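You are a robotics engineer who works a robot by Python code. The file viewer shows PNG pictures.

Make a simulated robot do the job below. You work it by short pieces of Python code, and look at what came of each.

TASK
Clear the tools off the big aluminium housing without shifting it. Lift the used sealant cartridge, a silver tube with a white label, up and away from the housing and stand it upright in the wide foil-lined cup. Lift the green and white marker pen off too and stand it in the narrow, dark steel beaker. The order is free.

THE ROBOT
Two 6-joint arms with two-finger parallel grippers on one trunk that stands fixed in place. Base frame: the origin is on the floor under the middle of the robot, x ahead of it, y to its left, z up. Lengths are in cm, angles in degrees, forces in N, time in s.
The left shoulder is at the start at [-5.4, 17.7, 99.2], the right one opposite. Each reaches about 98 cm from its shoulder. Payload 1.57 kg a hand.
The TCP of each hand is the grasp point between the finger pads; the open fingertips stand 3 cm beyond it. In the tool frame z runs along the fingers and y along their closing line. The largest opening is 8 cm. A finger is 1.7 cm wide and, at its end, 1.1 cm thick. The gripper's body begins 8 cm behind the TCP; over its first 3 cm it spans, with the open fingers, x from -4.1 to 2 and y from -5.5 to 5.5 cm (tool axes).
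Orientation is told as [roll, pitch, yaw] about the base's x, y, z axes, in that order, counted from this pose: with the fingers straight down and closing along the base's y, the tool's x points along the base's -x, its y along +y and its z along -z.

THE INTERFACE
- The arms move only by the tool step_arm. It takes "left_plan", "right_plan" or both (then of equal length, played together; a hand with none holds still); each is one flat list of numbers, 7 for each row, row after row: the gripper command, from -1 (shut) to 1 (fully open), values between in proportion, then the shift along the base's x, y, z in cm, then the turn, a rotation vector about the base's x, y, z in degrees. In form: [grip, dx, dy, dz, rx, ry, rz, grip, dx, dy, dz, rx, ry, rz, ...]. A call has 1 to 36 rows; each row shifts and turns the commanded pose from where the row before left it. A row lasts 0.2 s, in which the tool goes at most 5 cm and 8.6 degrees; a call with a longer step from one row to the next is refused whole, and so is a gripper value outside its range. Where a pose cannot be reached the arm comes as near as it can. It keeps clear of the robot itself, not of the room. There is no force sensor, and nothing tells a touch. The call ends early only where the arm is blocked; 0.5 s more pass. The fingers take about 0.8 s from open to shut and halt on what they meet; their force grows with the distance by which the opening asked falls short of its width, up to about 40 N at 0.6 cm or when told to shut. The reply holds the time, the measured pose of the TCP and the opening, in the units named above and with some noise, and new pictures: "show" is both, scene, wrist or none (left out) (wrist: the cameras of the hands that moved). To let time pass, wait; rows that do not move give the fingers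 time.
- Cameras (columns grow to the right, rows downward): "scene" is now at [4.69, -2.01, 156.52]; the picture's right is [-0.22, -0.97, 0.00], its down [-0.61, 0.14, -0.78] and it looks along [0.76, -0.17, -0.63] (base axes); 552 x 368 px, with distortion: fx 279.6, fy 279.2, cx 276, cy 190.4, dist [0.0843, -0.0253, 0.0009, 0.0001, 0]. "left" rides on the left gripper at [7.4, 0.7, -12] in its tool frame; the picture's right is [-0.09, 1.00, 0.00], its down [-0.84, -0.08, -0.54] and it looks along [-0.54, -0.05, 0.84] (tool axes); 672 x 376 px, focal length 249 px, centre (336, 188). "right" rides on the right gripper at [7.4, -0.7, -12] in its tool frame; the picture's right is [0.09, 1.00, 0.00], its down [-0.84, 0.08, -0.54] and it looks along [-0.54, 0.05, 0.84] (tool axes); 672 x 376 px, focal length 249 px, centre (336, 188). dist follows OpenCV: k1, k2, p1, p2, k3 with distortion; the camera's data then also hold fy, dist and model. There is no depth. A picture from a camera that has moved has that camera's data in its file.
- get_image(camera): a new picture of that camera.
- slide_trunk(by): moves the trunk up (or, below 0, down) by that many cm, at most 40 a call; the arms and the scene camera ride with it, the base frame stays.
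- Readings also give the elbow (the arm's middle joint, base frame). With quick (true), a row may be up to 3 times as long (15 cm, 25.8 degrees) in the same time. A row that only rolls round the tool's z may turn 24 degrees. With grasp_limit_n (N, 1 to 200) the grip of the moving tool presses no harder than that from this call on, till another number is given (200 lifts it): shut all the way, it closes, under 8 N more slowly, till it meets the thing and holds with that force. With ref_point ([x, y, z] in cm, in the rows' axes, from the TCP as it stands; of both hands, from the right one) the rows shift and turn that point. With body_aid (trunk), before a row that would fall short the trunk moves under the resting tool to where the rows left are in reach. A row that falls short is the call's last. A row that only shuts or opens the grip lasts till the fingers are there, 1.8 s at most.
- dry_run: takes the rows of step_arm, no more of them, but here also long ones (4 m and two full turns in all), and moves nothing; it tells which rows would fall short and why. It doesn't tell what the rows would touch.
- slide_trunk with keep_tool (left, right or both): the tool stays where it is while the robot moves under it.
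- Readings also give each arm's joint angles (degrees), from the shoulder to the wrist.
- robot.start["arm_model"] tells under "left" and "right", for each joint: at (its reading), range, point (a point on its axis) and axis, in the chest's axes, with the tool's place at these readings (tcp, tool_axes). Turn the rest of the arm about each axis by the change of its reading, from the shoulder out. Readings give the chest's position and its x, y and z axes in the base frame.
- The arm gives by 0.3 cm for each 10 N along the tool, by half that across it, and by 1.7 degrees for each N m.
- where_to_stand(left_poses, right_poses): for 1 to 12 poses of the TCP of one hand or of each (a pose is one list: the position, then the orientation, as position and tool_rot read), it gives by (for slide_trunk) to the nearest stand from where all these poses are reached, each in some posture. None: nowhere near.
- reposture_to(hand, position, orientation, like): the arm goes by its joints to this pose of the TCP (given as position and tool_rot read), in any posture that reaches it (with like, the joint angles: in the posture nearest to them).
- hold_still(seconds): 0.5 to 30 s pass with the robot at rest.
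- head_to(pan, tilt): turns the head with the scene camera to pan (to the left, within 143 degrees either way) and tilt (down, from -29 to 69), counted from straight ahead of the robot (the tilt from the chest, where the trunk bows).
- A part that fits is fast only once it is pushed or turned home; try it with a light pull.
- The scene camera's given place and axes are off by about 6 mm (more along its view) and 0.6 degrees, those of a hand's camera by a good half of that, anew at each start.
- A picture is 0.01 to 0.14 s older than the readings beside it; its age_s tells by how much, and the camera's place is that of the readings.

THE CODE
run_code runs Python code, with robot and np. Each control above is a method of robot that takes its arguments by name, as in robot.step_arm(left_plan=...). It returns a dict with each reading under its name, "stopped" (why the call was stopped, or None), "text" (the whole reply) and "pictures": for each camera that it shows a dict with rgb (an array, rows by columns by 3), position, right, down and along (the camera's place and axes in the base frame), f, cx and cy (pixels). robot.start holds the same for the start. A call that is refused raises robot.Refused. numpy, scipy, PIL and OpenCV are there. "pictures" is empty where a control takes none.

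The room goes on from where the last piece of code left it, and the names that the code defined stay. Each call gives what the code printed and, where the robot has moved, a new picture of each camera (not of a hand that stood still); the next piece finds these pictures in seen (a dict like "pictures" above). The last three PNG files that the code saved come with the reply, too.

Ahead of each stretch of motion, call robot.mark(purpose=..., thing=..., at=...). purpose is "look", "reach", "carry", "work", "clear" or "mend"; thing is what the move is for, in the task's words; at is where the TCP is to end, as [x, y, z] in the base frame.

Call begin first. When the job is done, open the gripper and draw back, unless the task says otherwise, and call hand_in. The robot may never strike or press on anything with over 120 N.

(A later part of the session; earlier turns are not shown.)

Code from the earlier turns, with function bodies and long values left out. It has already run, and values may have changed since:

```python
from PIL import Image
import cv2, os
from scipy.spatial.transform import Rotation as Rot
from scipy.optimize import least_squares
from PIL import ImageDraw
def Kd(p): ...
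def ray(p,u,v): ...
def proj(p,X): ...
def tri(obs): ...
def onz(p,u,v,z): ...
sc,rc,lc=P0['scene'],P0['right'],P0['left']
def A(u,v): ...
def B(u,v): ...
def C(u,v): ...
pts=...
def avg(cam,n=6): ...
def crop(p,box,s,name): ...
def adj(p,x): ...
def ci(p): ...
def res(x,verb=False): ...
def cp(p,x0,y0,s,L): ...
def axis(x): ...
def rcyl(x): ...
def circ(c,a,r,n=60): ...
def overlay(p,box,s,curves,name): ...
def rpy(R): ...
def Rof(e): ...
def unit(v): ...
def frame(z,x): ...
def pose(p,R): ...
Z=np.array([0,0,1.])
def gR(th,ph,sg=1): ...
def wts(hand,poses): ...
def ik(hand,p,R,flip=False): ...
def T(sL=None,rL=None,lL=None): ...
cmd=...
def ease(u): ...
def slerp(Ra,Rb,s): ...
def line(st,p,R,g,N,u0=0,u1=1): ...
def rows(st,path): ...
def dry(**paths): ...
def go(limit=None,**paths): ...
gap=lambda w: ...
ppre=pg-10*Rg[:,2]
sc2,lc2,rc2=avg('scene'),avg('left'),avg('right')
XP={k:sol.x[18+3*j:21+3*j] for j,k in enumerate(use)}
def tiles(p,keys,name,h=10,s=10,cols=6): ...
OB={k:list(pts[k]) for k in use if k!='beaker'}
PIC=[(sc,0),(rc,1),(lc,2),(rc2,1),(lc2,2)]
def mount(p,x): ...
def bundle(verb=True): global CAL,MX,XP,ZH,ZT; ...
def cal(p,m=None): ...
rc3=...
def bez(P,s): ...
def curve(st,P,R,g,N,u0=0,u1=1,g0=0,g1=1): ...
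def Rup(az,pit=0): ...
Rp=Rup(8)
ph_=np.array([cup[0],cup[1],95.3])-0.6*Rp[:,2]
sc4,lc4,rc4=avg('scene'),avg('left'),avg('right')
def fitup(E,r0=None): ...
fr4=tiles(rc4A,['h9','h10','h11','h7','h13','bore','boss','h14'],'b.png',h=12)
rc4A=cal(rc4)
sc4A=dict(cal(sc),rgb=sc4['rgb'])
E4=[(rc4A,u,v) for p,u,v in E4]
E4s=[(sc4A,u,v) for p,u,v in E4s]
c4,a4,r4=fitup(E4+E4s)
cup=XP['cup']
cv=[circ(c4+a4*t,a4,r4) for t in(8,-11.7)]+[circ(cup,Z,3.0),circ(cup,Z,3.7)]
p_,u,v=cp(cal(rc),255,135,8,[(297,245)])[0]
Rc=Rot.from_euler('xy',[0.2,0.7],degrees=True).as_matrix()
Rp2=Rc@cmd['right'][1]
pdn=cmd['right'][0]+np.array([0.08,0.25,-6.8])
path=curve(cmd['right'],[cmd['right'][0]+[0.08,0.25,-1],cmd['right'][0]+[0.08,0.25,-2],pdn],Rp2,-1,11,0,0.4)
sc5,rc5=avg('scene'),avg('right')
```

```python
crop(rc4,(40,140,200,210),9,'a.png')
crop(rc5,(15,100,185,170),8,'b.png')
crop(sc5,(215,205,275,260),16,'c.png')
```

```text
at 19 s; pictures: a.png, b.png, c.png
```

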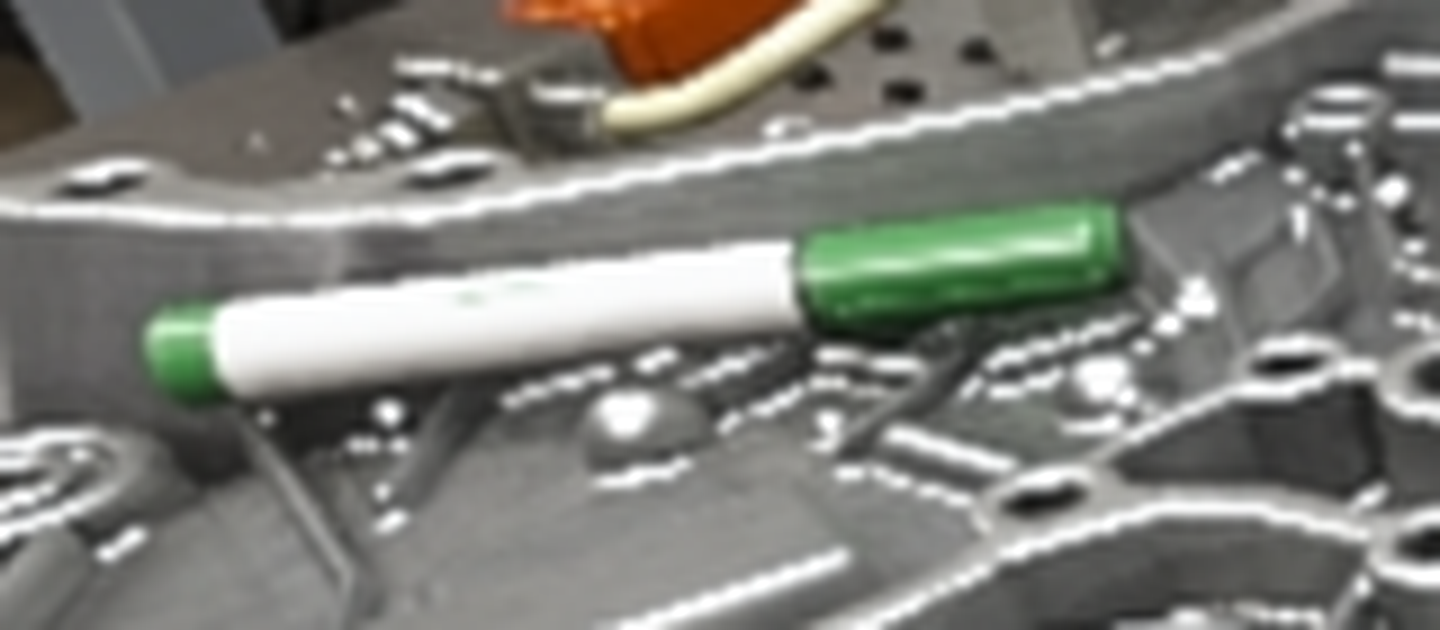

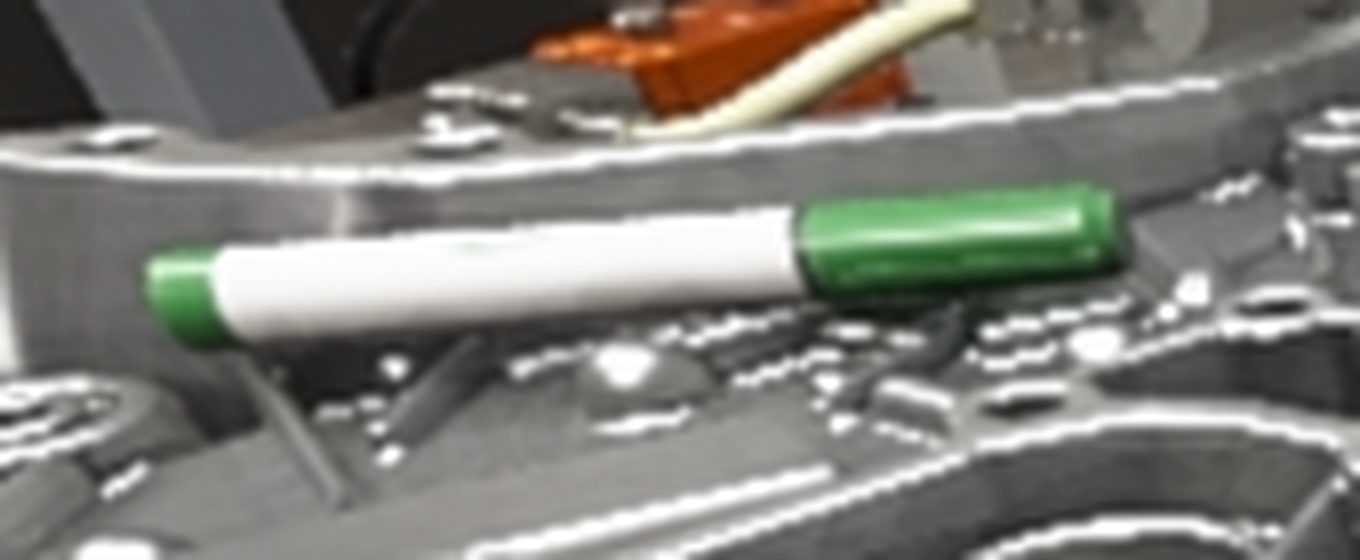

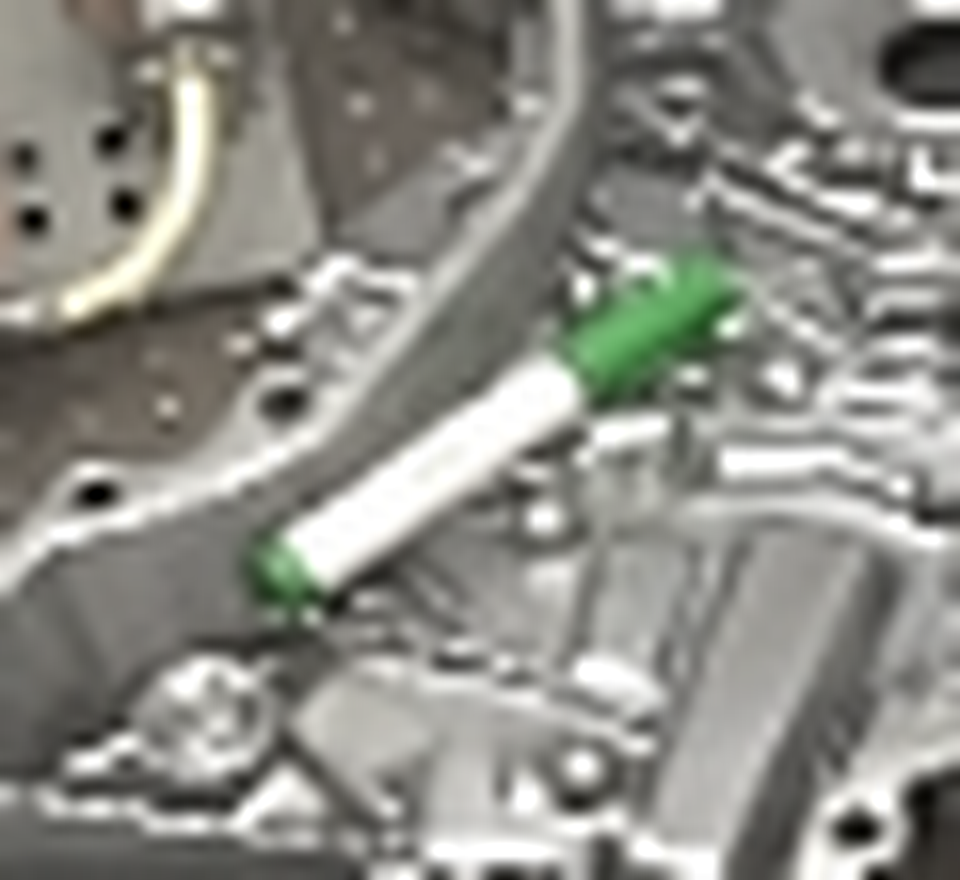

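```python
rc5A=mount(rc5,MX[1]);sc5A=dict(cal(sc),rgb=sc5['rgb']);lc4A=dict(cal(lc2),rgb=lc4['rgb'])
def M(s=None,r4=None,r5=None,l=None):
    o=[]
    if s:o+=cp(sc5A,215,205,16,[s])
    if r4:o+=cp(rc4A,40,140,9,[r4])
    if r5:o+=cp(rc5A,15,100,8,[r5])
    if l:o+=cp(lc4A,270,170,9,[l])
    return tri(o)
m_tail=M((275,580),(158,355),(160,298),(838,125));print('tail',m_tail)
m_j=M((568,372),(810,283),(808,250),(742,310));print('joint',m_j)
m_cap=M((715,285),(1115,245),(1112,226),(715,380));print('cap',m_cap)
print('dome',M((545,520),(640,420),(640,372),(706,215)))
print('dome2',M((785,378),(1105,380),(1100,345)))
print('rimhole1',M((283,403),(450,172),(460,137)))
print('rimhole2',M((97,494),(100,182),(115,137),(997,150)))
for uv in[(230,485),(320,437),(420,320),(520,185),(570,100)]:print('rim',onz(*cp(sc5A,215,205,16,[uv])[0],81.0))
ma=unit(m_cap[0]-m_tail[0]);print(ma,np.linalg.norm(m_cap[0]-m_tail[0]))
print('dia',92/9*np.linalg.norm(m_j[0]-rc4A['position'])/249*0.8)
beak=np.array([59.35,-26.25,84.4])
cv=[circ(beak,Z,2.6),circ(beak-[0,0,8.45],Z,2.5)]
overlay(rc4A,(20,220,180,360),6,cv,'a.png')
overlay(rc5A,(0,160,160,320),6,cv,'b.png')
overlay(sc5A,(290,240,325,285),18,cv,'c.png')
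```

```text
tail (array([74.35, -2.86, 79.7 ]), [[-0.5, 0.5], [1.3, -0.0], [0.1, -0.9], [-0.5, 0.2]])
joint (array([ 78.65, -10.62,  80.21]), [[0.4, 0.4], [0.3, -0.7], [-0.3, -1.3], [0.2, -0.7]])
cap (array([ 81.14, -14.46,  80.19]), [[-0.0, -0.4], [0.3, 0.1], [-0.5, -0.2], [-0.3, -0.5]])
dome (array([75.87, -9.39, 78.65]), [[0.1, -0.1], [0.4, 0.2], [-0.6, -0.3], [0.0, -0.2]])
dome2 (array([ 78.78, -15.69,  78.87]), [[0.0, -0.1], [0.3, 0.1], [-0.5, 0.1]])
rimhole1 (array([78.85, -3.87, 81.02]), [[0.0, -0.3], [0.4, 0.2], [-1.0, 0.4]])
rimhole2 (array([76.96,  0.59, 81.06]), [[-0.1, -0.2], [0.9, -0.1], [-1.0, -0.2], [-0.3, -0.3]])
rim [76.45 -2.38 81.  ]
rim [77.43 -4.54 81.  ]
rim [80.63 -7.3  81.  ]
rim [ 84.64 -10.33  81.  ]
rim [ 87.4  -12.04  81.  ]
[ 0.5  -0.86  0.04] 13.447860996396088
dia 1.698385498644639
at 19 s; pictures: a.png, b.png, c.png
```

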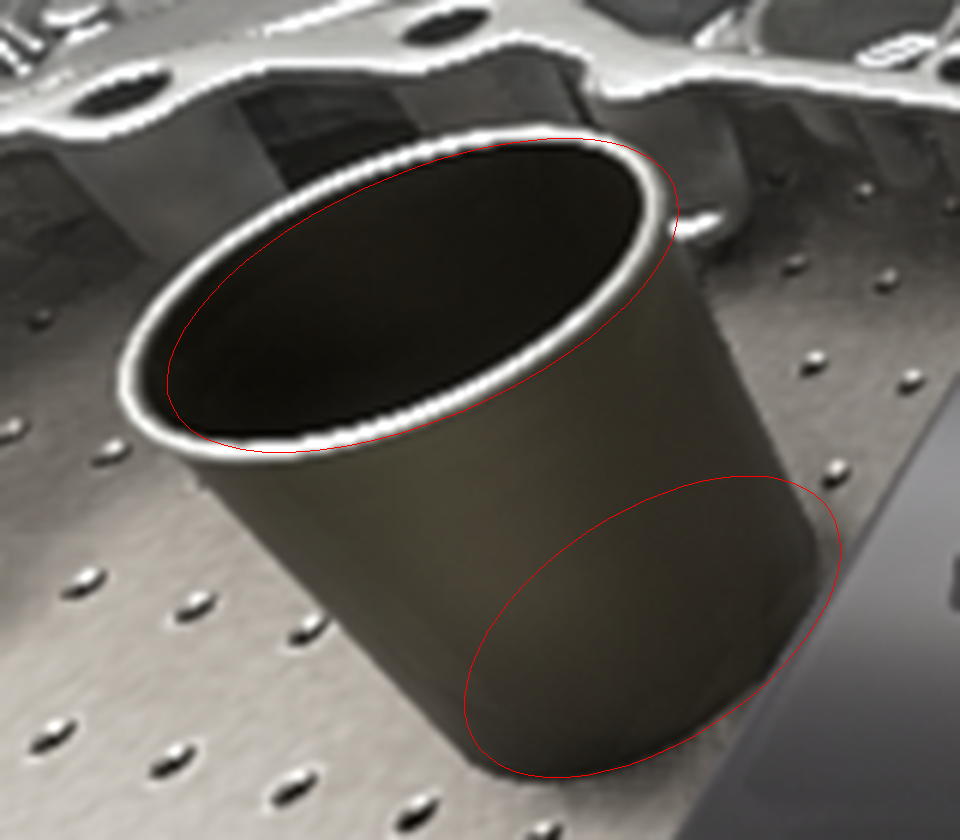

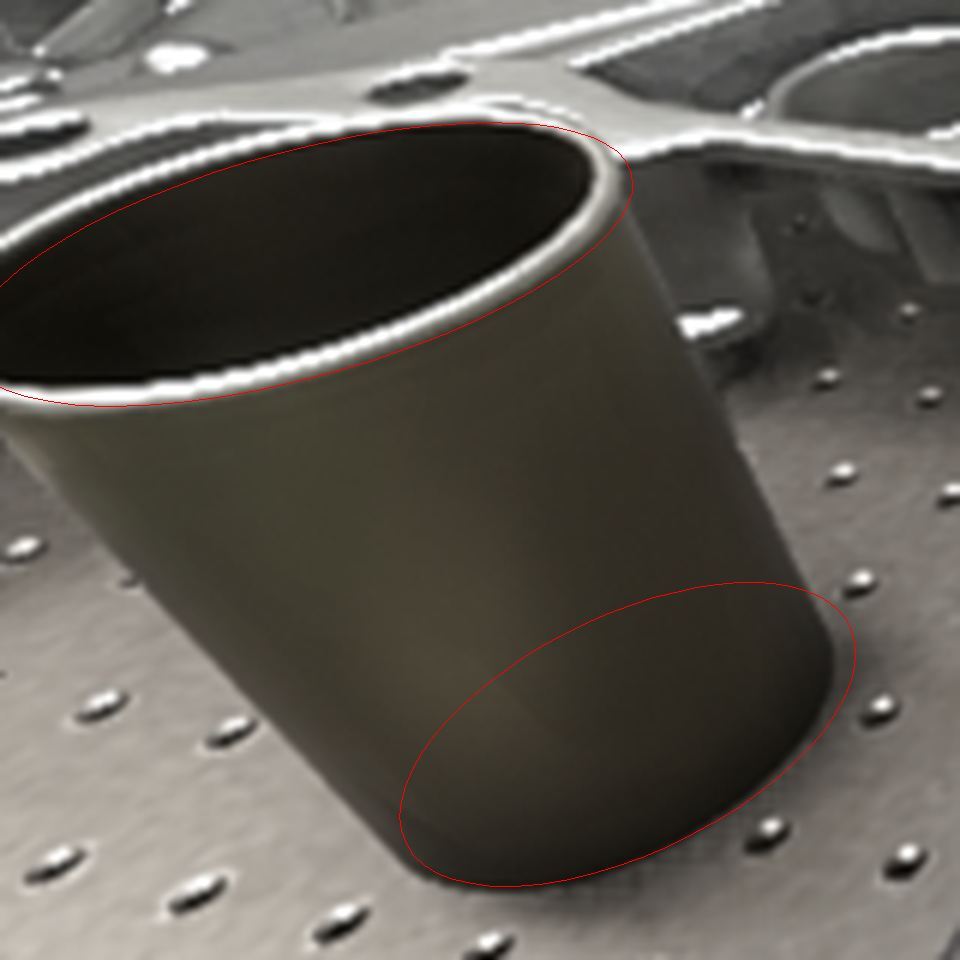

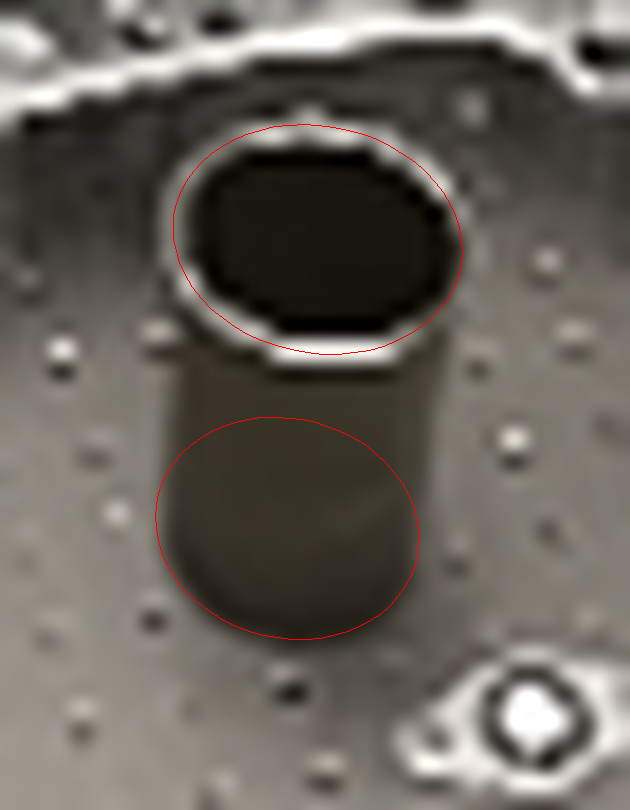

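```python
robot.mark(purpose="clear",thing="sealant cartridge",at=[float(v) for v in cmd['right'][0]+[-6,-1,6]])
p0,R_,_=cmd['right']
r=go(right=[[p0+[0,0,.1],R_,gap(4.4)],[p0+[0,0,.18],R_,gap(5.0)],[p0+[0,0,.18],R_,gap(6.2)],[p0+[0,0,.18],R_,1.]])
mt=np.array([74.3,-2.75,79.8]);mc=np.array([81.2,-14.6,80.25]);ma=unit(mc-mt);nm=unit(np.cross(Z,ma));um=np.cross(ma,nm);print(ma,nm,um)
def mR(th,ph):
    th,ph=np.radians([th,ph]);return frame(np.cos(th)*(-np.cos(ph)*um+np.sin(ph)*nm)-np.sin(th)*ma,-ma)
Pm=mt+10.8*ma
for th in(-5,-10,-15,-20):
    o=[]
    for ph in(20,23,26,29,32,35,38):
        R=mR(th,ph);p=Pm-2.3*R[:,2];k=ik('right',p,R);o.append((ph,None if k is None else round(k[6],1),wts('right',[pose(p,R)])))
    print(th,o)
```

```text
rows 4 max step 0.1 0.0
t: 19.8
left_position: [41.99, 21.05, 108.06]
left_tool_rot: [0.0, -22.1, -42.0]
left_finger_gap: 7.99
left_joint angles: [13.6, -6.4, 0.0, 88.9, 21.3, 70.3, -60.4]
left_elbow: [-4.42, 16.99, 133.35]
right_position: [60.16, -44.64, 88.65]
right_tool_rot: [-28.6, 89.3, 159.3]
right_finger_gap: 7.96
right_joint angles: [33.8, 49.8, 0.0, 145.8, 101.1, 42.4, 81.0]
right_elbow: [19.37, -32.23, 118.02]
right joints allow a turn about the tool's z of: [90.0, -250.0]
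trunk travel left (down, up): [-27.5, 5.3]
chest position: [-8.32, -0.04, 99.75]
chest axes: [[0.9899, 0.0, -0.1419], [0.0, 1.0, 0.0], [0.1419, 0.0, 0.9899]]
head pan, tilt: [-12.9, 38.8]
right err [-0.13  0.09 -0.03] [ 0.05 -0.04 -0.1 ]
[ 0.5  -0.86  0.03] [ 0.86  0.5  -0.  ] [-0.02  0.03  1.  ]
-5 [(20, None, None), (23, np.float64(65.8), None), (26, np.float64(64.8), None), (29, np.float64(63.8), None), (32, np.float64(62.8), None), (35, np.float64(61.9), 0.0), (38, np.float64(61.0), 0.0)]
-10 [(20, None, None), (23, np.float64(65.0), None), (26, np.float64(63.9), None), (29, np.float64(62.9), None), (32, np.float64(62.0), 0.0), (35, np.float64(61.0), 0.0), (38, np.float64(60.1), 0.0)]
-15 [(20, np.float64(65.3), None), (23, np.float64(64.2), None), (26, np.float64(63.2), None), (29, np.float64(62.2), 0.0), (32, np.float64(61.2), 0.0), (35, np.float64(60.3), 0.0), (38, np.float64(59.4), 0.0)]
-20 [(20, np.float64(64.6), None), (23, np.float64(63.6), None), (26, np.float64(62.6), None), (29, np.float64(61.6), 0.0), (32, np.float64(60.7), 0.0), (35, np.float64(59.8), 0.0), (38, np.float64(58.9), 0.0)]
at 20 s; pictures: scene, right
```

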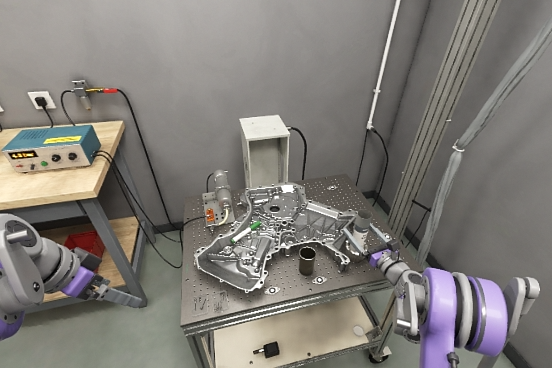

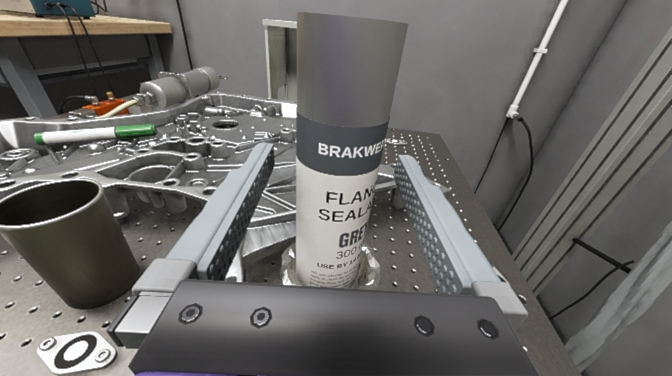

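```python
Rm=mR(-12,31);pm=Pm-2.3*Rm[:,2];pmpre=pm-6*Rm[:,2]
print(pm,pmpre,rpy(Rm),ik('right',pm,Rm))
def handpts(p,R,g):
    w=(g+1)*2;L=[]
    for s in(1,-1):
        for z in np.arange(-8,3.1,1):
            for x in(-.9,.9):
                for y in(w,w+1.3):L.append([x,s*y,z])
    for x in(-4.1,2):
        for y in np.linspace(-6,6,7):
            for z in(-8,-11):L.append([x,y,z])
    for x in(6,10.5):
        for y in(-5,0,5):
            for z in(-11,-15.5):L.append([x,y,z])
    return p+np.array(L)@R.T
def clr(Q,cxy,rr,top):
    dr=np.hypot(Q[:,0]-cxy[0],Q[:,1]-cxy[1])-rr;dz=Q[:,2]-top
    return np.where((dr>0)&(dz>0),np.hypot(dr,dz),np.maximum(dr,dz)).min().round(1)
beak=np.array([59.4,-25.95,84.4])
p0,R_,_=cmd['right']
pth=curve(cmd['right'],[p0-17*R_[:,2]+[0,0,3],[48,-34,102],[66,-13,102],pmpre],Rm,gap(3.2),30,0.22,0.95,0.4,0.9)
for p,R,g in pth[1::2]:
    Q=handpts(p,R,g);print(p,clr(Q,(60.8,-44.8),2.3,96.4),clr(Q,beak,2.7,84.4),Q[:,2].min().round(1),ik('right',p,R))
d=dry(right=pth+line(pth[-1],pm,Rm,gap(3.2),5))
```

```text
[ 78.46 -12.19  82.07] [ 75.14 -12.49  87.05] [ 31.77 -12.13 -66.08] [ -3.57  60.38 100.69   0.67  48.1   65.69  61.97]
[ 59.68 -44.81  88.8 ] 1.6 11.3 84.8 [ 34.19  49.44 146.31 100.94  42.8   81.08  43.84]
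[ 57.91 -44.96  89.22] 1.5 11.4 85.2 [ 35.45  47.92 148.04 100.69  44.03  81.43  42.42]
[ 55.11 -44.84  90.18] 1.9 11.7 86.1 [ 37.27  45.01 150.59 100.36  45.82  81.9   39.97]
[ 51.96 -43.49  92.09] 3.4 12.3 88.1 [ 38.66  39.69 152.68  99.5   47.65  81.64  36.5 ]
[ 50.66 -39.84  94.72] 3.9 11.9 90.5 [ 37.14  31.85 150.91  96.64  48.28  78.52  33.55]
[ 51.93 -35.02  96.78] 4.8 10.8 92.4 [ 32.47  24.71 144.99  91.23  47.06  73.41  32.94]
[ 54.64 -30.04  97.91] 8.9 10.0 93.7 [ 26.3   20.03 136.89  82.46  45.01  68.26  34.63]
[ 58.14 -25.26  98.14] 10.9 9.4 93.6 [ 19.53  18.63 128.3   69.98  42.7   64.88  38.07]
[ 61.97 -20.97  97.46] 14.5 9.4 92.5 [ 12.82  20.7  120.4   54.26  41.04  64.28  42.6 ]
[ 65.78 -17.44  95.93] 18.7 10.4 90.9 [  6.84  25.67 113.83  37.31  41.02  65.69  47.45]
[ 69.2  -14.9   93.74] 20.7 10.9 89.1 [  2.14  32.34 108.81  22.15  42.72  67.    51.87]
[ 71.91 -13.39  91.28] 22.0 10.8 86.9 [ -1.04  39.2  105.34  10.82  45.13  67.04  55.33]
[ 73.77 -12.72  89.07] 23.1 10.9 84.9 [ -2.83  44.82 103.28   3.77  47.12  66.26  57.61]
[ 74.81 -12.52  87.58] 23.6 10.9 83.4 [ -3.5   48.27 102.46   0.83  48.06  65.66  58.77]
[ 75.14 -12.49  87.05] 23.7 10.8 82.9 [ -3.53  49.31 102.45   0.71  48.1   65.63  59.04]
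rows 35 max step 2.97 8.59
every row is in reach
at 20 s; pictures: scene
```

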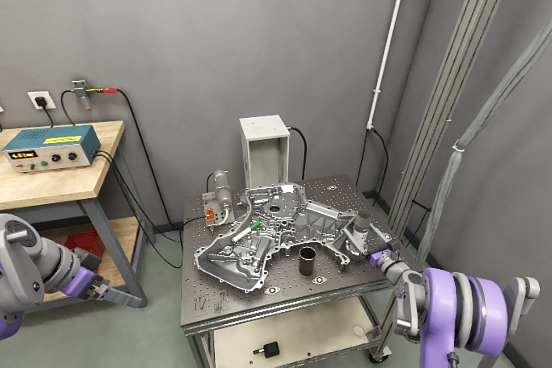

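```python
pb=p0-8*R_[:,2]+[0,0,2.5]
robot.mark(purpose="clear",thing="sealant cartridge",at=[float(v) for v in pb])
r=go(right=line(cmd['right'],pb,R_,1.,6))
pth=curve(cmd['right'],[pb+[-2,7,8],[65,-14,102],pmpre],Rm,gap(3.2),25,0.0,1.0,0.3,0.9)
print([ (clr(handpts(*q),(60.8,-44.8),2.3,96.4),clr(handpts(*q),beak,2.7,84.4)) for q in pth[::2]])
d=dry(right=pth)
if 'every row' in d['text'] and min(clr(handpts(*q),(60.8,-44.8),2.3,96.4) for q in pth)>2.5:
    robot.mark(purpose="reach",thing="marker pen",at=[float(v) for v in pm])
    r=go(right=pth)
    sc6,lc6,rc6=avg('scene'),avg('left'),avg('right')
    crop(rc6,(216,40,456,290),5,'a.png')
```

```text
rows 6 max step 2.1 0.0
t: 21.3
left_position: [41.99, 21.05, 108.06]
left_tool_rot: [0.0, -22.1, -42.0]
left_finger_gap: 7.99
left_joint angles: [13.6, -6.4, 0.0, 88.9, 21.3, 70.3, -60.4]
left_elbow: [-4.42, 16.99, 133.35]
right_position: [52.17, -45.69, 91.4]
right_tool_rot: [-29.4, 89.1, 158.5]
right_finger_gap: 7.96
right_joint angles: [40.5, 42.3, 0.0, 151.7, 99.9, 48.9, 82.7]
right_elbow: [15.5, -32.62, 121.89]
right joints allow a turn about the tool's z of: [90.0, -250.0]
trunk travel left (down, up): [-27.5, 5.3]
chest position: [-8.32, -0.04, 99.76]
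chest axes: [[0.9899, 0.0, -0.1418], [0.0, 1.0, 0.0], [0.1418, 0.0, 0.9899]]
head pan, tilt: [-12.9, 38.8]
right err [-0.19  0.16  0.13] [ 0.13  0.14 -0.1 ]
[(np.float64(4.3), np.float64(13.6)), (np.float64(3.6), np.float64(13.2)), (np.float64(2.3), np.float64(12.1)), (np.float64(1.2), np.float64(10.6)), (np.float64(4.8), np.float64(9.2)), (np.float64(8.3), np.float64(8.7)), (np.float64(11.8), np.float64(8.2)), (np.float64(16.6), np.float64(9.0)), (np.float64(19.6), np.float64(10.9)), (np.float64(21.3), np.float64(10.4)), (np.float64(22.7), np.float64(10.5)), (np.float64(23.4), np.float64(10.7)), (np.float64(23.7), np.float64(10.8))]
rows 25 max step 2.98 7.53
every row is in reach
at 21 s; pictures: scene, right
```

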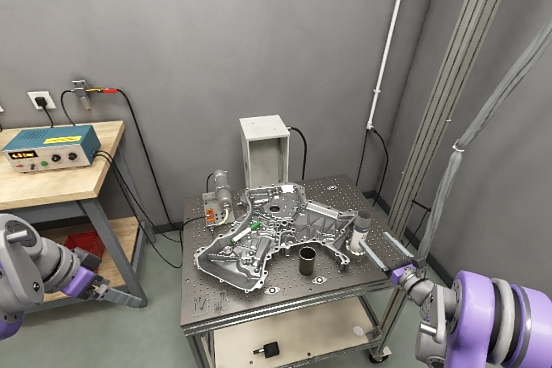

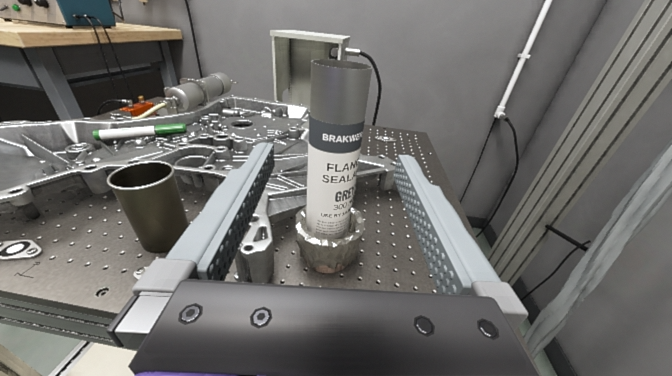

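```python
rc7=avg('right',3)
pth=curve(cmd['right'],[pb+[-6,6,9],[54,-20,102],[68,-13,100],pmpre],Rm,gap(3.2),25,0.0,1.0,0.3,0.9)
cl=[ (float(clr(handpts(*q),(60.8,-44.8),2.3,96.4)),float(clr(handpts(*q),beak,2.7,84.4))) for q in pth];print(cl)
d=dry(right=pth)
if 'every row' in d['text'] and np.min(cl)>2.5:
    robot.mark(purpose="reach",thing="marker pen",at=[float(v) for v in pm])
    r=go(right=pth)
    sc6,lc6,rc6=avg('scene'),avg('left'),avg('right')
    crop(rc6,(216,40,456,290),5,'a.png')
```

```text
[(4.4, 13.7), (4.3, 13.7), (4.2, 13.6), (4.1, 13.5), (4.0, 13.2), (3.8, 12.8), (3.8, 12.4), (5.0, 11.9), (7.0, 11.4), (9.7, 11.0), (12.2, 10.7), (13.2, 10.5), (14.8, 10.3), (16.9, 10.4), (18.9, 10.7), (20.3, 11.3), (21.1, 12.1), (21.5, 11.8), (22.0, 11.3), (22.4, 11.0), (22.9, 10.9), (23.2, 10.8), (23.5, 10.8), (23.6, 10.8), (23.7, 10.8)]
rows 25 max step 3.29 7.53
every row is in reach
rows 25 max step 3.29 7.53
t: 26.5
left_position: [42.02, 21.06, 108.05]
left_tool_rot: [0.0, -22.1, -42.0]
left_finger_gap: 7.99
left_joint angles: [13.6, -6.4, 0.0, 88.9, 21.3, 70.3, -60.4]
left_elbow: [-4.42, 16.99, 133.35]
right_position: [75.14, -12.5, 87.02]
right_tool_rot: [31.9, -12.1, -66.1]
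right_finger_gap: 3.2
right_joint angles: [-3.5, 49.0, 0.0, 102.4, 0.8, 47.9, 65.6]
right_elbow: [23.49, -16.04, 117.68]
right joints allow a turn about the tool's z of: [100.0, -230.0]
trunk travel left (down, up): [-27.5, 5.3]
chest position: [-8.3, -0.04, 99.76]
chest axes: [[0.9899, 0.0, -0.1421], [0.0, 1.0, 0.0], [0.1421, 0.0, 0.9899]]
head pan, tilt: [-12.9, 38.8]
right err [ 0.   -0.01 -0.03] [ 0.08 -0.1   0.  ]
at 27 s; pictures: scene, right, a.png
```

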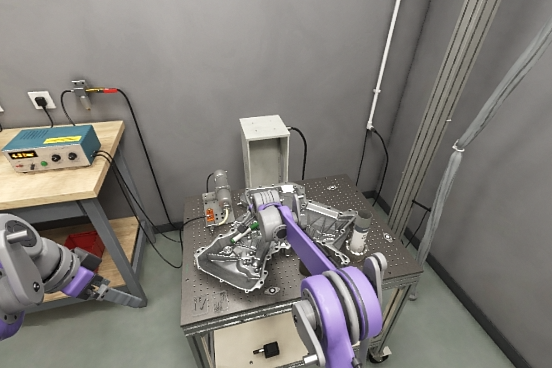

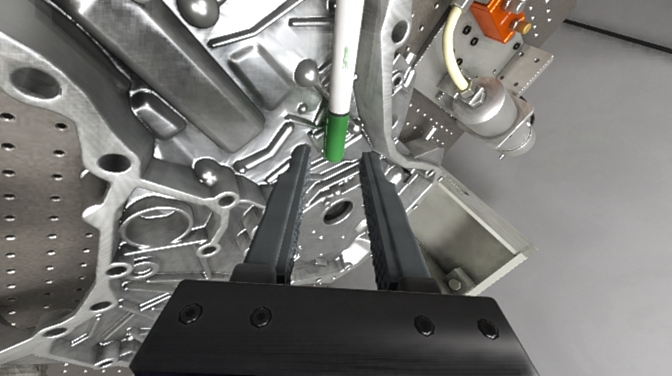

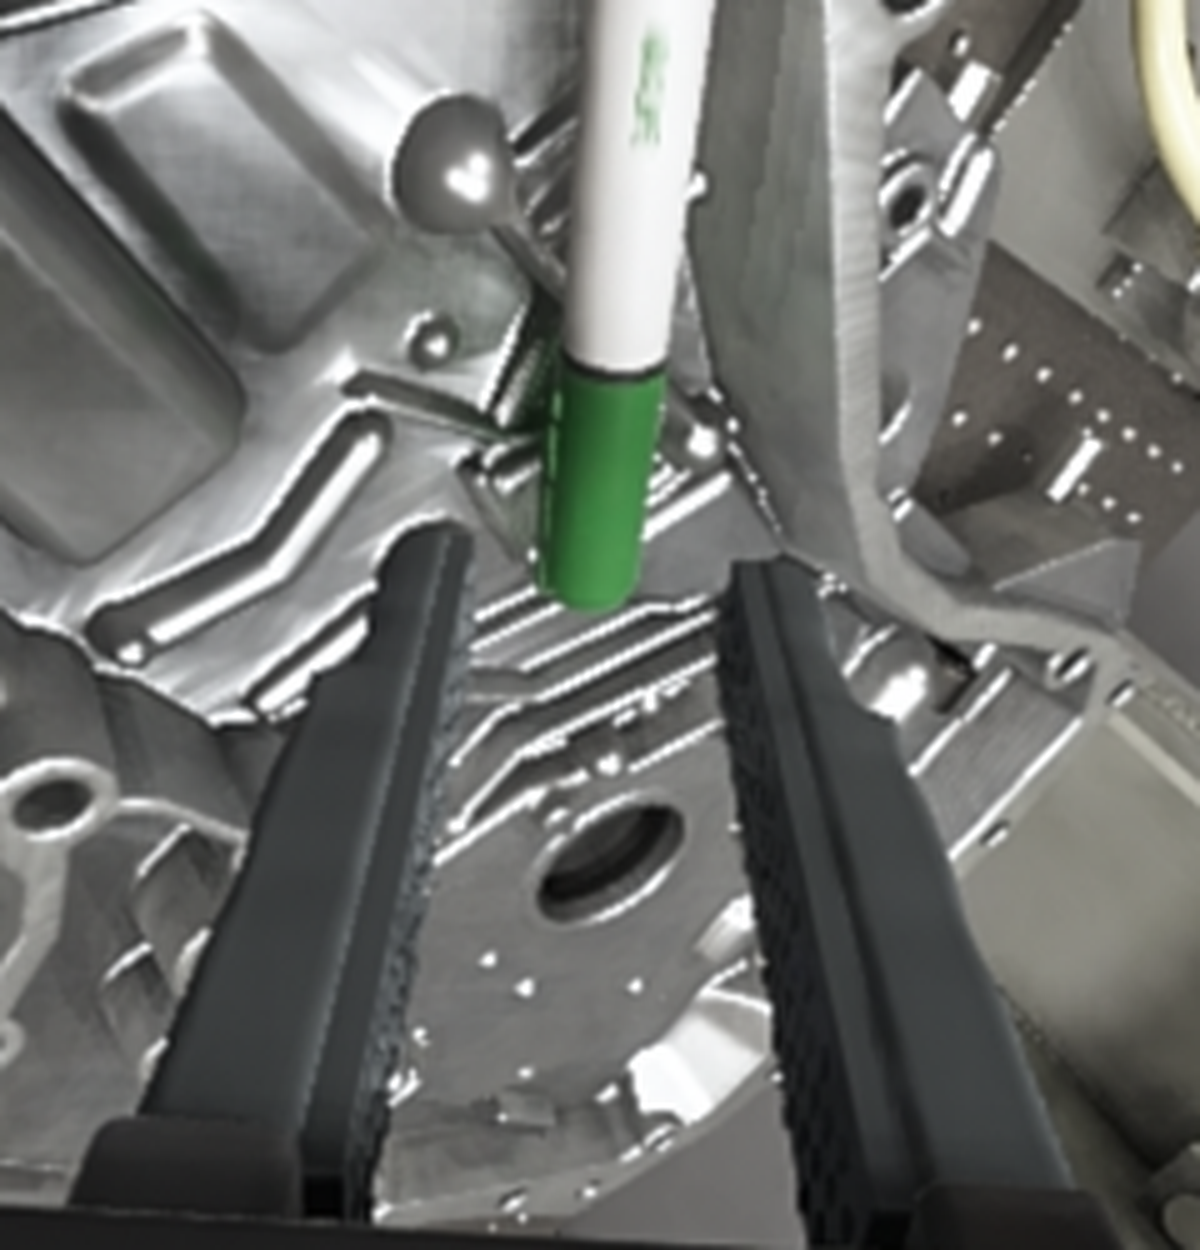

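```python
rc6A=mount(rc6,MX[1]);rc3A=mount(rc3,MX[1]);rc2A=cal(rc2)
fr6=tiles(rc6A,['h9','h10','h11','h7','bore','h13'],'c.png',h=20,s=6)
Em=cp(rc6A,216,40,5,[(592,20),(577,180),(565,345),(714,20),(690,190),(668,350)])+cp(rc4A,40,140,9,[(250,297),(500,268),(780,240),(260,398),(520,362),(790,328)])+cp(rc5A,15,100,8,[(250,246),(500,228),(780,208),(260,340),(520,318),(780,295)])+cp(lc4A,270,170,9,[(800,150),(728,295),(850,168),(778,312)])
def fm(x):
    c_=np.array([x[0],-10,x[1]]);a_=unit([x[2],-1,x[3]]);o_=[]
    for p,u,v in Em:
        o,d=ray(p,u,v);n_=unit(np.cross(d,a_));o_.append((abs((o-c_)@n_)-x[4])/(np.linalg.norm(o-c_)/p['f']))
    return np.array(o_)
s=least_squares(fm,[78.5,80.1,.58,.03,.8]);print(s.x,s.fun)
mcn=np.array([s.x[0],-10,s.x[1]]);ma=unit([s.x[2],-1,s.x[3]]);print(ma)
def along(p,u,v):
    o,d=ray(p,u,v);t=np.linalg.lstsq(np.stack([ma,-d],1),o-mcn,rcond=None)[0];return round(t[0],2)
print('joint',along(*cp(rc6A,216,40,5,[(616,362)])[0]),along(*cp(rc4A,40,140,9,[(812,283)])[0]),'cap',along(*cp(rc6A,216,40,5,[(590,590)])[0]),along(*cp(rc4A,40,140,9,[(1115,245)])[0]),'tail',along(*cp(rc4A,40,140,9,[(165,355)])[0]))
def F(r6,r4=None,r5=None,s=None):
    o=cp(rc6A,216,40,5,[r6])
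    if r4:o+=cp(rc4A,40,140,9,[r4])
    if r5:o+=cp(rc5A,15,100,8,[r5])
    if s:o+=cp(sc5A,215,205,16,[s])
    return tri(o)
print('dome',F((468,178),(625,412),(622,366)))
print('small',F((430,347),(828,428),(826,384)))
print('ribstart',F((347,385),(842,452)))
print('rib2',F((370,430),(890,435),(885,390)))
Pm=mcn+2.3*ma;pm=Pm-2.3*Rm[:,2]
def tipbox(p,R,w):
    return [np.array([p+R@[x,s*y,3] for x,y in[(-.85,w/2),(.85,w/2),(.85,w/2+1.1),(-.85,w/2+1.1),(-.85,w/2)]]) for s in(1,-1)]
cv=tipbox(pm,Rm,3.0);print(cv)
overlay(rc6A,(286,85,386,175),11,cv+tipbox(np.array(r['right_position']),Rm,3.2),'a.png')
overlay(rc4A,(110,150,190,205),14,cv,'b.png')
```

```text
[78.73 79.89  0.56  0.06  0.81] [-0.02  0.34  0.11  0.05  0.04  0.14  0.25  0.28 -0.05  0.02 -0.25 -0.26
 -0.34 -0.35 -0.37 -0.06 -0.07 -0.17 -0.21 -0.16 -0.16  0.21]
[ 0.49 -0.87  0.05]
joint 0.86 0.32 cap 5.43 5.02 tail -8.63
dome (array([75.71, -9.43, 78.92]), [[-1.0, -1.4], [0.6, 0.2], [-0.1, -0.8]])
small (array([ 76.78, -12.03,  78.48]), [[-1.2, -1.3], [0.7, -0.3], [-0.2, -0.5]])
ribstart (array([ 75.81, -13.08,  78.7 ]), [[0.5, 0.4], [-0.2, 0.3]])
rib2 (array([ 76.41, -13.58,  78.78]), [[-0.4, -0.5], [0.5, 0.2], [-0.3, -0.5]])
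[array([[ 81.67, -12.06,  80.38],
       [ 81.  , -10.54,  80.02],
       [ 81.8 , -10.05,  80.58],
       [ 82.48, -11.57,  80.94],
       [ 81.67, -12.06,  80.38]]), array([[ 79.48, -13.4 ,  78.83],
       [ 78.8 , -11.88,  78.47],
       [ 78.  , -12.37,  77.91],
       [ 78.67, -13.89,  78.27],
       [ 79.48, -13.4 ,  78.83]])]
at 27 s; pictures: c.png, a.png, b.png
```

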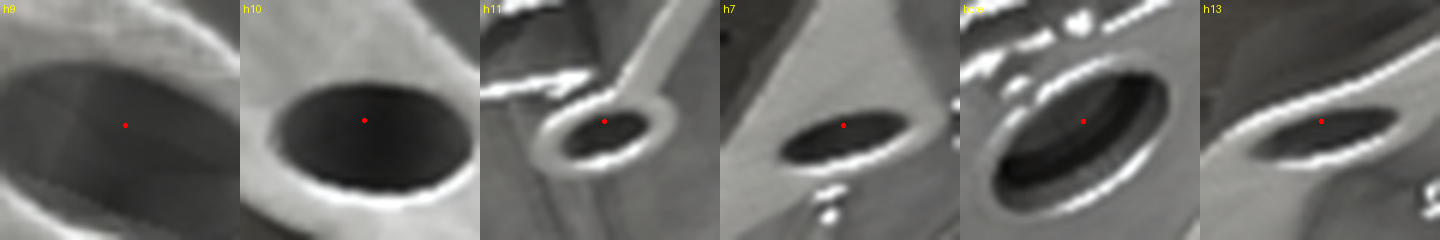

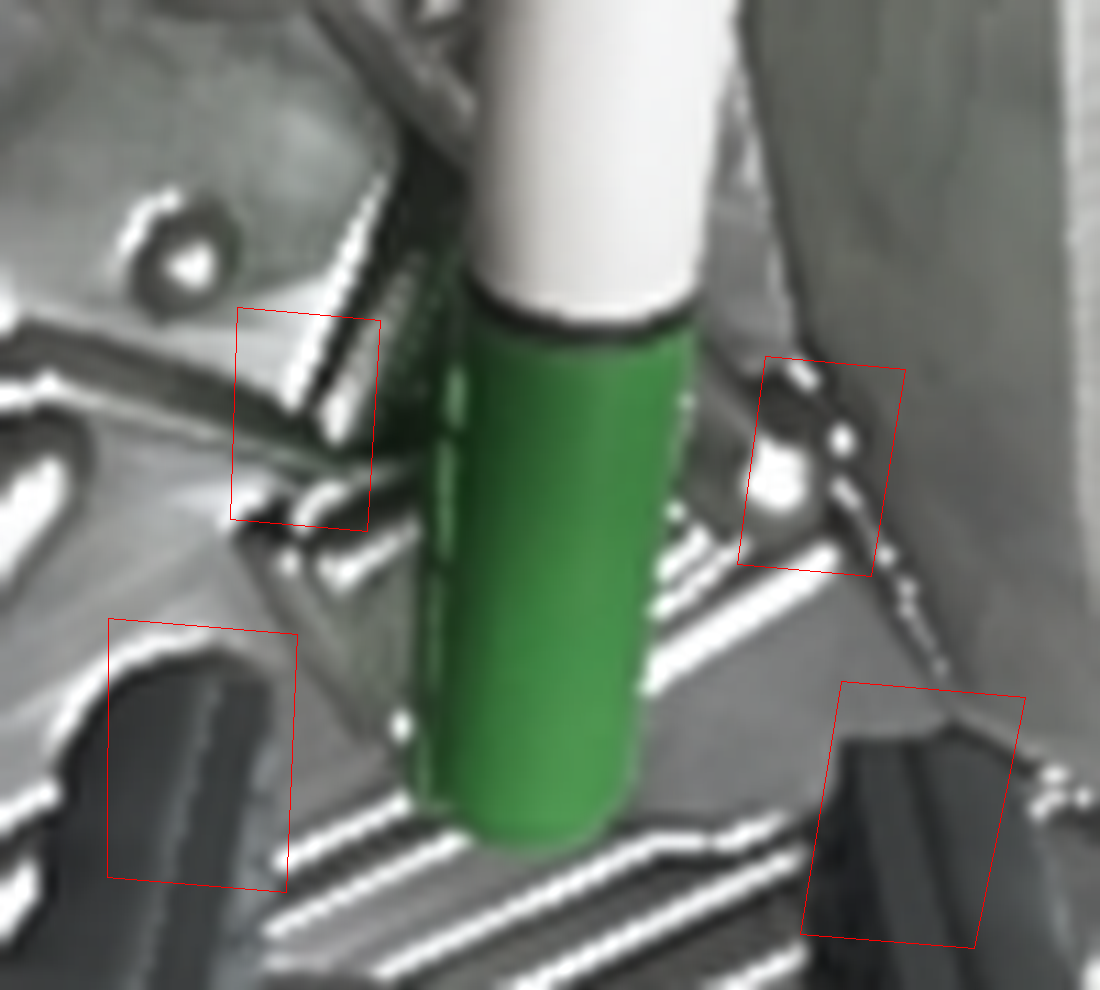

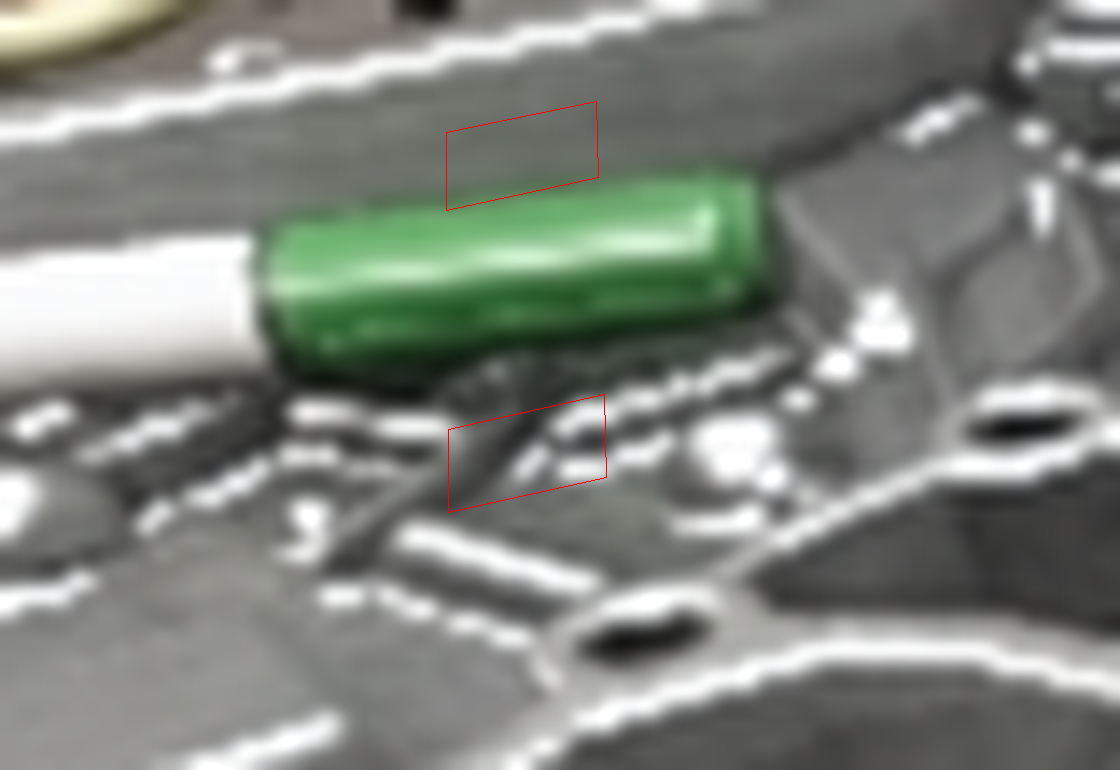

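```python
PIC.append((rc6,1))
for k,uv in dict(h10=(373,137),h11=(606,134),h7=(843,137),h13=(1323,134),bore=(1081,141)).items():OB[k].append((rc6,)+fr6(k,*uv)[1:])
bundle(False)
rc6A,rc4A,rc2A=cal(rc6),cal(rc4),cal(rc2);rc5A=mount(rc5,MX[1]);rc3A=mount(rc3,MX[1]);rc7A=mount(rc7,MX[1]);lc4A=dict(cal(lc2),rgb=lc4['rgb']);sc5A=dict(cal(sc),rgb=sc5['rgb'])
Em=[([rc6A]*6+[rc4A]*6+[rc5A]*6+[lc4A]*4)[i:i+1]+list(e[1:]) for i,e in enumerate(Em)]
s=least_squares(fm,[78.5,80.1,.58,.03,.8]);print(s.x,s.fun)
mcn=np.array([s.x[0],-10,s.x[1]]);ma=unit([s.x[2],-1,s.x[3]]);nm=unit(np.cross(Z,ma));um=np.cross(ma,nm);mh=np.cross(nm,Z)
print('joint',along(*cp(rc6A,216,40,5,[(616,362)])[0]),along(*cp(rc4A,40,140,9,[(812,283)])[0]),'cap',along(*cp(rc6A,216,40,5,[(590,590)])[0]),along(*cp(rc4A,40,140,9,[(1115,245)])[0]),'tail',along(*cp(rc4A,40,140,9,[(165,355)])[0]))
def ortho(p,z,sr=(-5,8),lr=(-5,4),k=50):
    ss,ll=np.meshgrid(np.arange(sr[0],sr[1],1/k),np.arange(lr[1],lr[0],-1/k))
    X=mcn*[1,1,0]+ss[...,None]*mh+ll[...,None]*nm+Z*z
    uv=proj(p,X.reshape(-1,3)).reshape(*ss.shape,2).astype(np.float32)
    im=Image.fromarray(cv2.remap(p['rgb'],uv[...,0],uv[...,1],cv2.INTER_CUBIC));d=ImageDraw.Draw(im)
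    for s_ in range(sr[0],sr[1]):
        for l_ in range(lr[0],lr[1]+1):
            x,y=(s_-sr[0])*k,(lr[1]-l_)*k;d.ellipse([x-1,y-1,x+1,y+1],fill='red')
        d.text(((s_-sr[0])*k+2,2),str(s_),fill='red')
    for l_ in range(lr[0],lr[1]):d.text((2,(lr[1]-l_)*k-10),str(l_),fill='red')
    return im
ims=[ortho(p,78.6) for p in(rc6A,rc4A,rc2A,rc5A,rc7A,sc5A)]
W,H=ims[0].size;o=Image.new('RGB',(2*W,3*H))
for i,im in enumerate(ims):o.paste(im,((i%2)*W,(i//2)*H))
o.save('a.png')
for th,ph in((-12,28),(-15,25),(-15,23),(-18,20),(-20,17)):
    R=mR(th,ph);p=mcn+2.3*ma-2.5*R[:,2];print(th,ph,ik('right',p,R));_=dry(right=line(cmd['right'],p,R,gap(3),5))
```

```text
[[ 0.08 -0.02 -0.82  0.67  0.85  0.55]
 [ 0.07 -0.05  0.14  0.    0.05 -0.05]
 [ 0.06  0.05 -0.74 -0.21 -0.23  0.08]] [76.   81.09] 31.2660488585792
[[ 0.   -0.   -0.    0.01  0.01  0.01]
 [-0.01  0.    0.02 -0.   -0.07 -0.01]
 [ 0.   -0.   -0.01 -0.02 -0.01 -0.  ]
 [ 0.02  0.02 -0.01 -0.05  0.05  0.02]
 [-0.    0.    0.01  0.   -0.    0.01]
 [-0.    0.   -0.   -0.02  0.01  0.01]
 [-0.   -0.03 -0.    0.1   0.   -0.02]]
[78.69 80.    0.56  0.06  0.81] [ 0.03  0.37  0.12 -0.03 -0.02  0.1   0.31  0.35  0.02 -0.01 -0.28 -0.3
 -0.35 -0.36 -0.37 -0.01 -0.03 -0.14 -0.37 -0.34  0.02  0.41]
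joint 0.68 0.37 cap 5.22 5.08 tail -8.57
-12 28 [-4.47 61.91 97.88 -3.31 50.41 68.69 62.78]
rows 5 max step 1.82 1.03
every row is in reach
-15 25 [-5.79 63.54 95.77 -9.22 52.31 72.7  63.41]
rows 5 max step 1.83 2.3
every row is in reach
-15 23 [ -6.04  65.54  93.05 -10.12  54.2   72.92  64.11]
rows 5 max step 1.83 2.83
every row is in reach
-18 20 [ -7.31  68.29  90.08 -15.43  56.46  76.11  64.81]
rows 5 max step 1.85 4.1
every row is in reach
-20 17 [ -8.25  73.17  84.76 -19.05  59.05  77.82  65.66]
rows 5 max step 1.86 5.21
every row is in reach
at 27 s; pictures: scene, a.png
```

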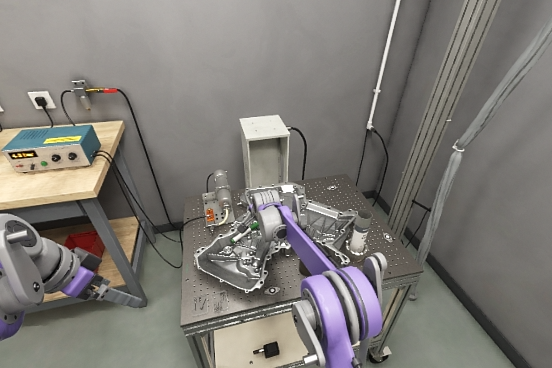

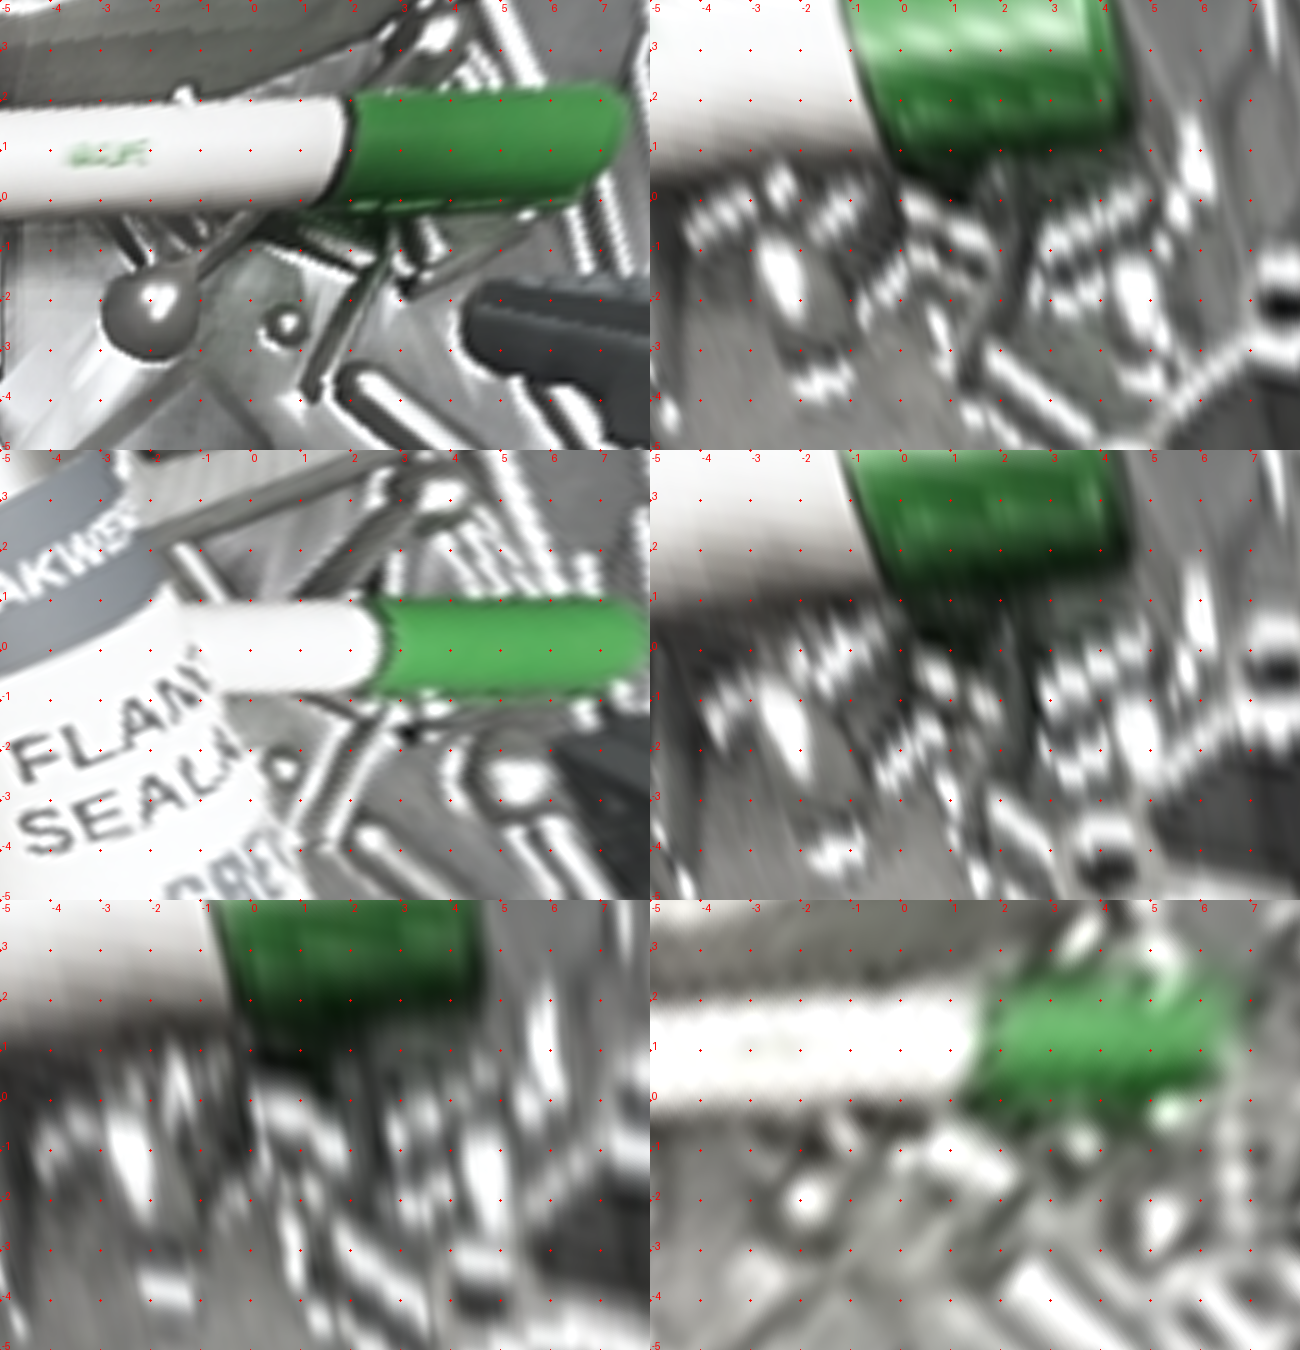

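```python
lcA=cal(lc);rcA=cal(rc)
for uv in[(174,94),(400,113),(625,137)]:print('edge',onz(rcA,*uv,76.0))
for uv in[(0,124),(200,105),(392,89)]:print('edge',onz(lcA,*uv,76.0))
def box(p,R,xr,yr,zr):
    c_=[p+R@[x,y,z] for x in xr for y in yr for z in zr]
    return [np.array([c_[i],c_[j]]) for i in range(8) for j in range(i+1,8) if (i^j) in(1,2,4)]
CB=((5.8,10.5),(-3,3),(-15.5,-11))
overlay(dict(cal(sc),rgb=sc4['rgb']),(365,205,435,275),12,box(ph_,Rp,*CB),'a.png')
overlay(dict(cal(lc2),rgb=lc2['rgb']),(325,220,425,290),11,box(ppre,gR(-3,30),*CB),'b.png')
overlay(dict(cal(lc2),rgb=lc6['rgb']),(270,170,410,290),8,box(pmpre,Rm,*CB),'c.png')
```

```text
edge [ 50.19 -64.11  76.  ]
edge [ 49.81 -26.65  76.  ]
edge [50.3  14.51 76.  ]
edge [ 49.34 -56.78  76.  ]
edge [ 49.51 -18.8   76.  ]
edge [50.02 14.69 76.  ]
at 27 s; pictures: a.png, b.png, c.png
```

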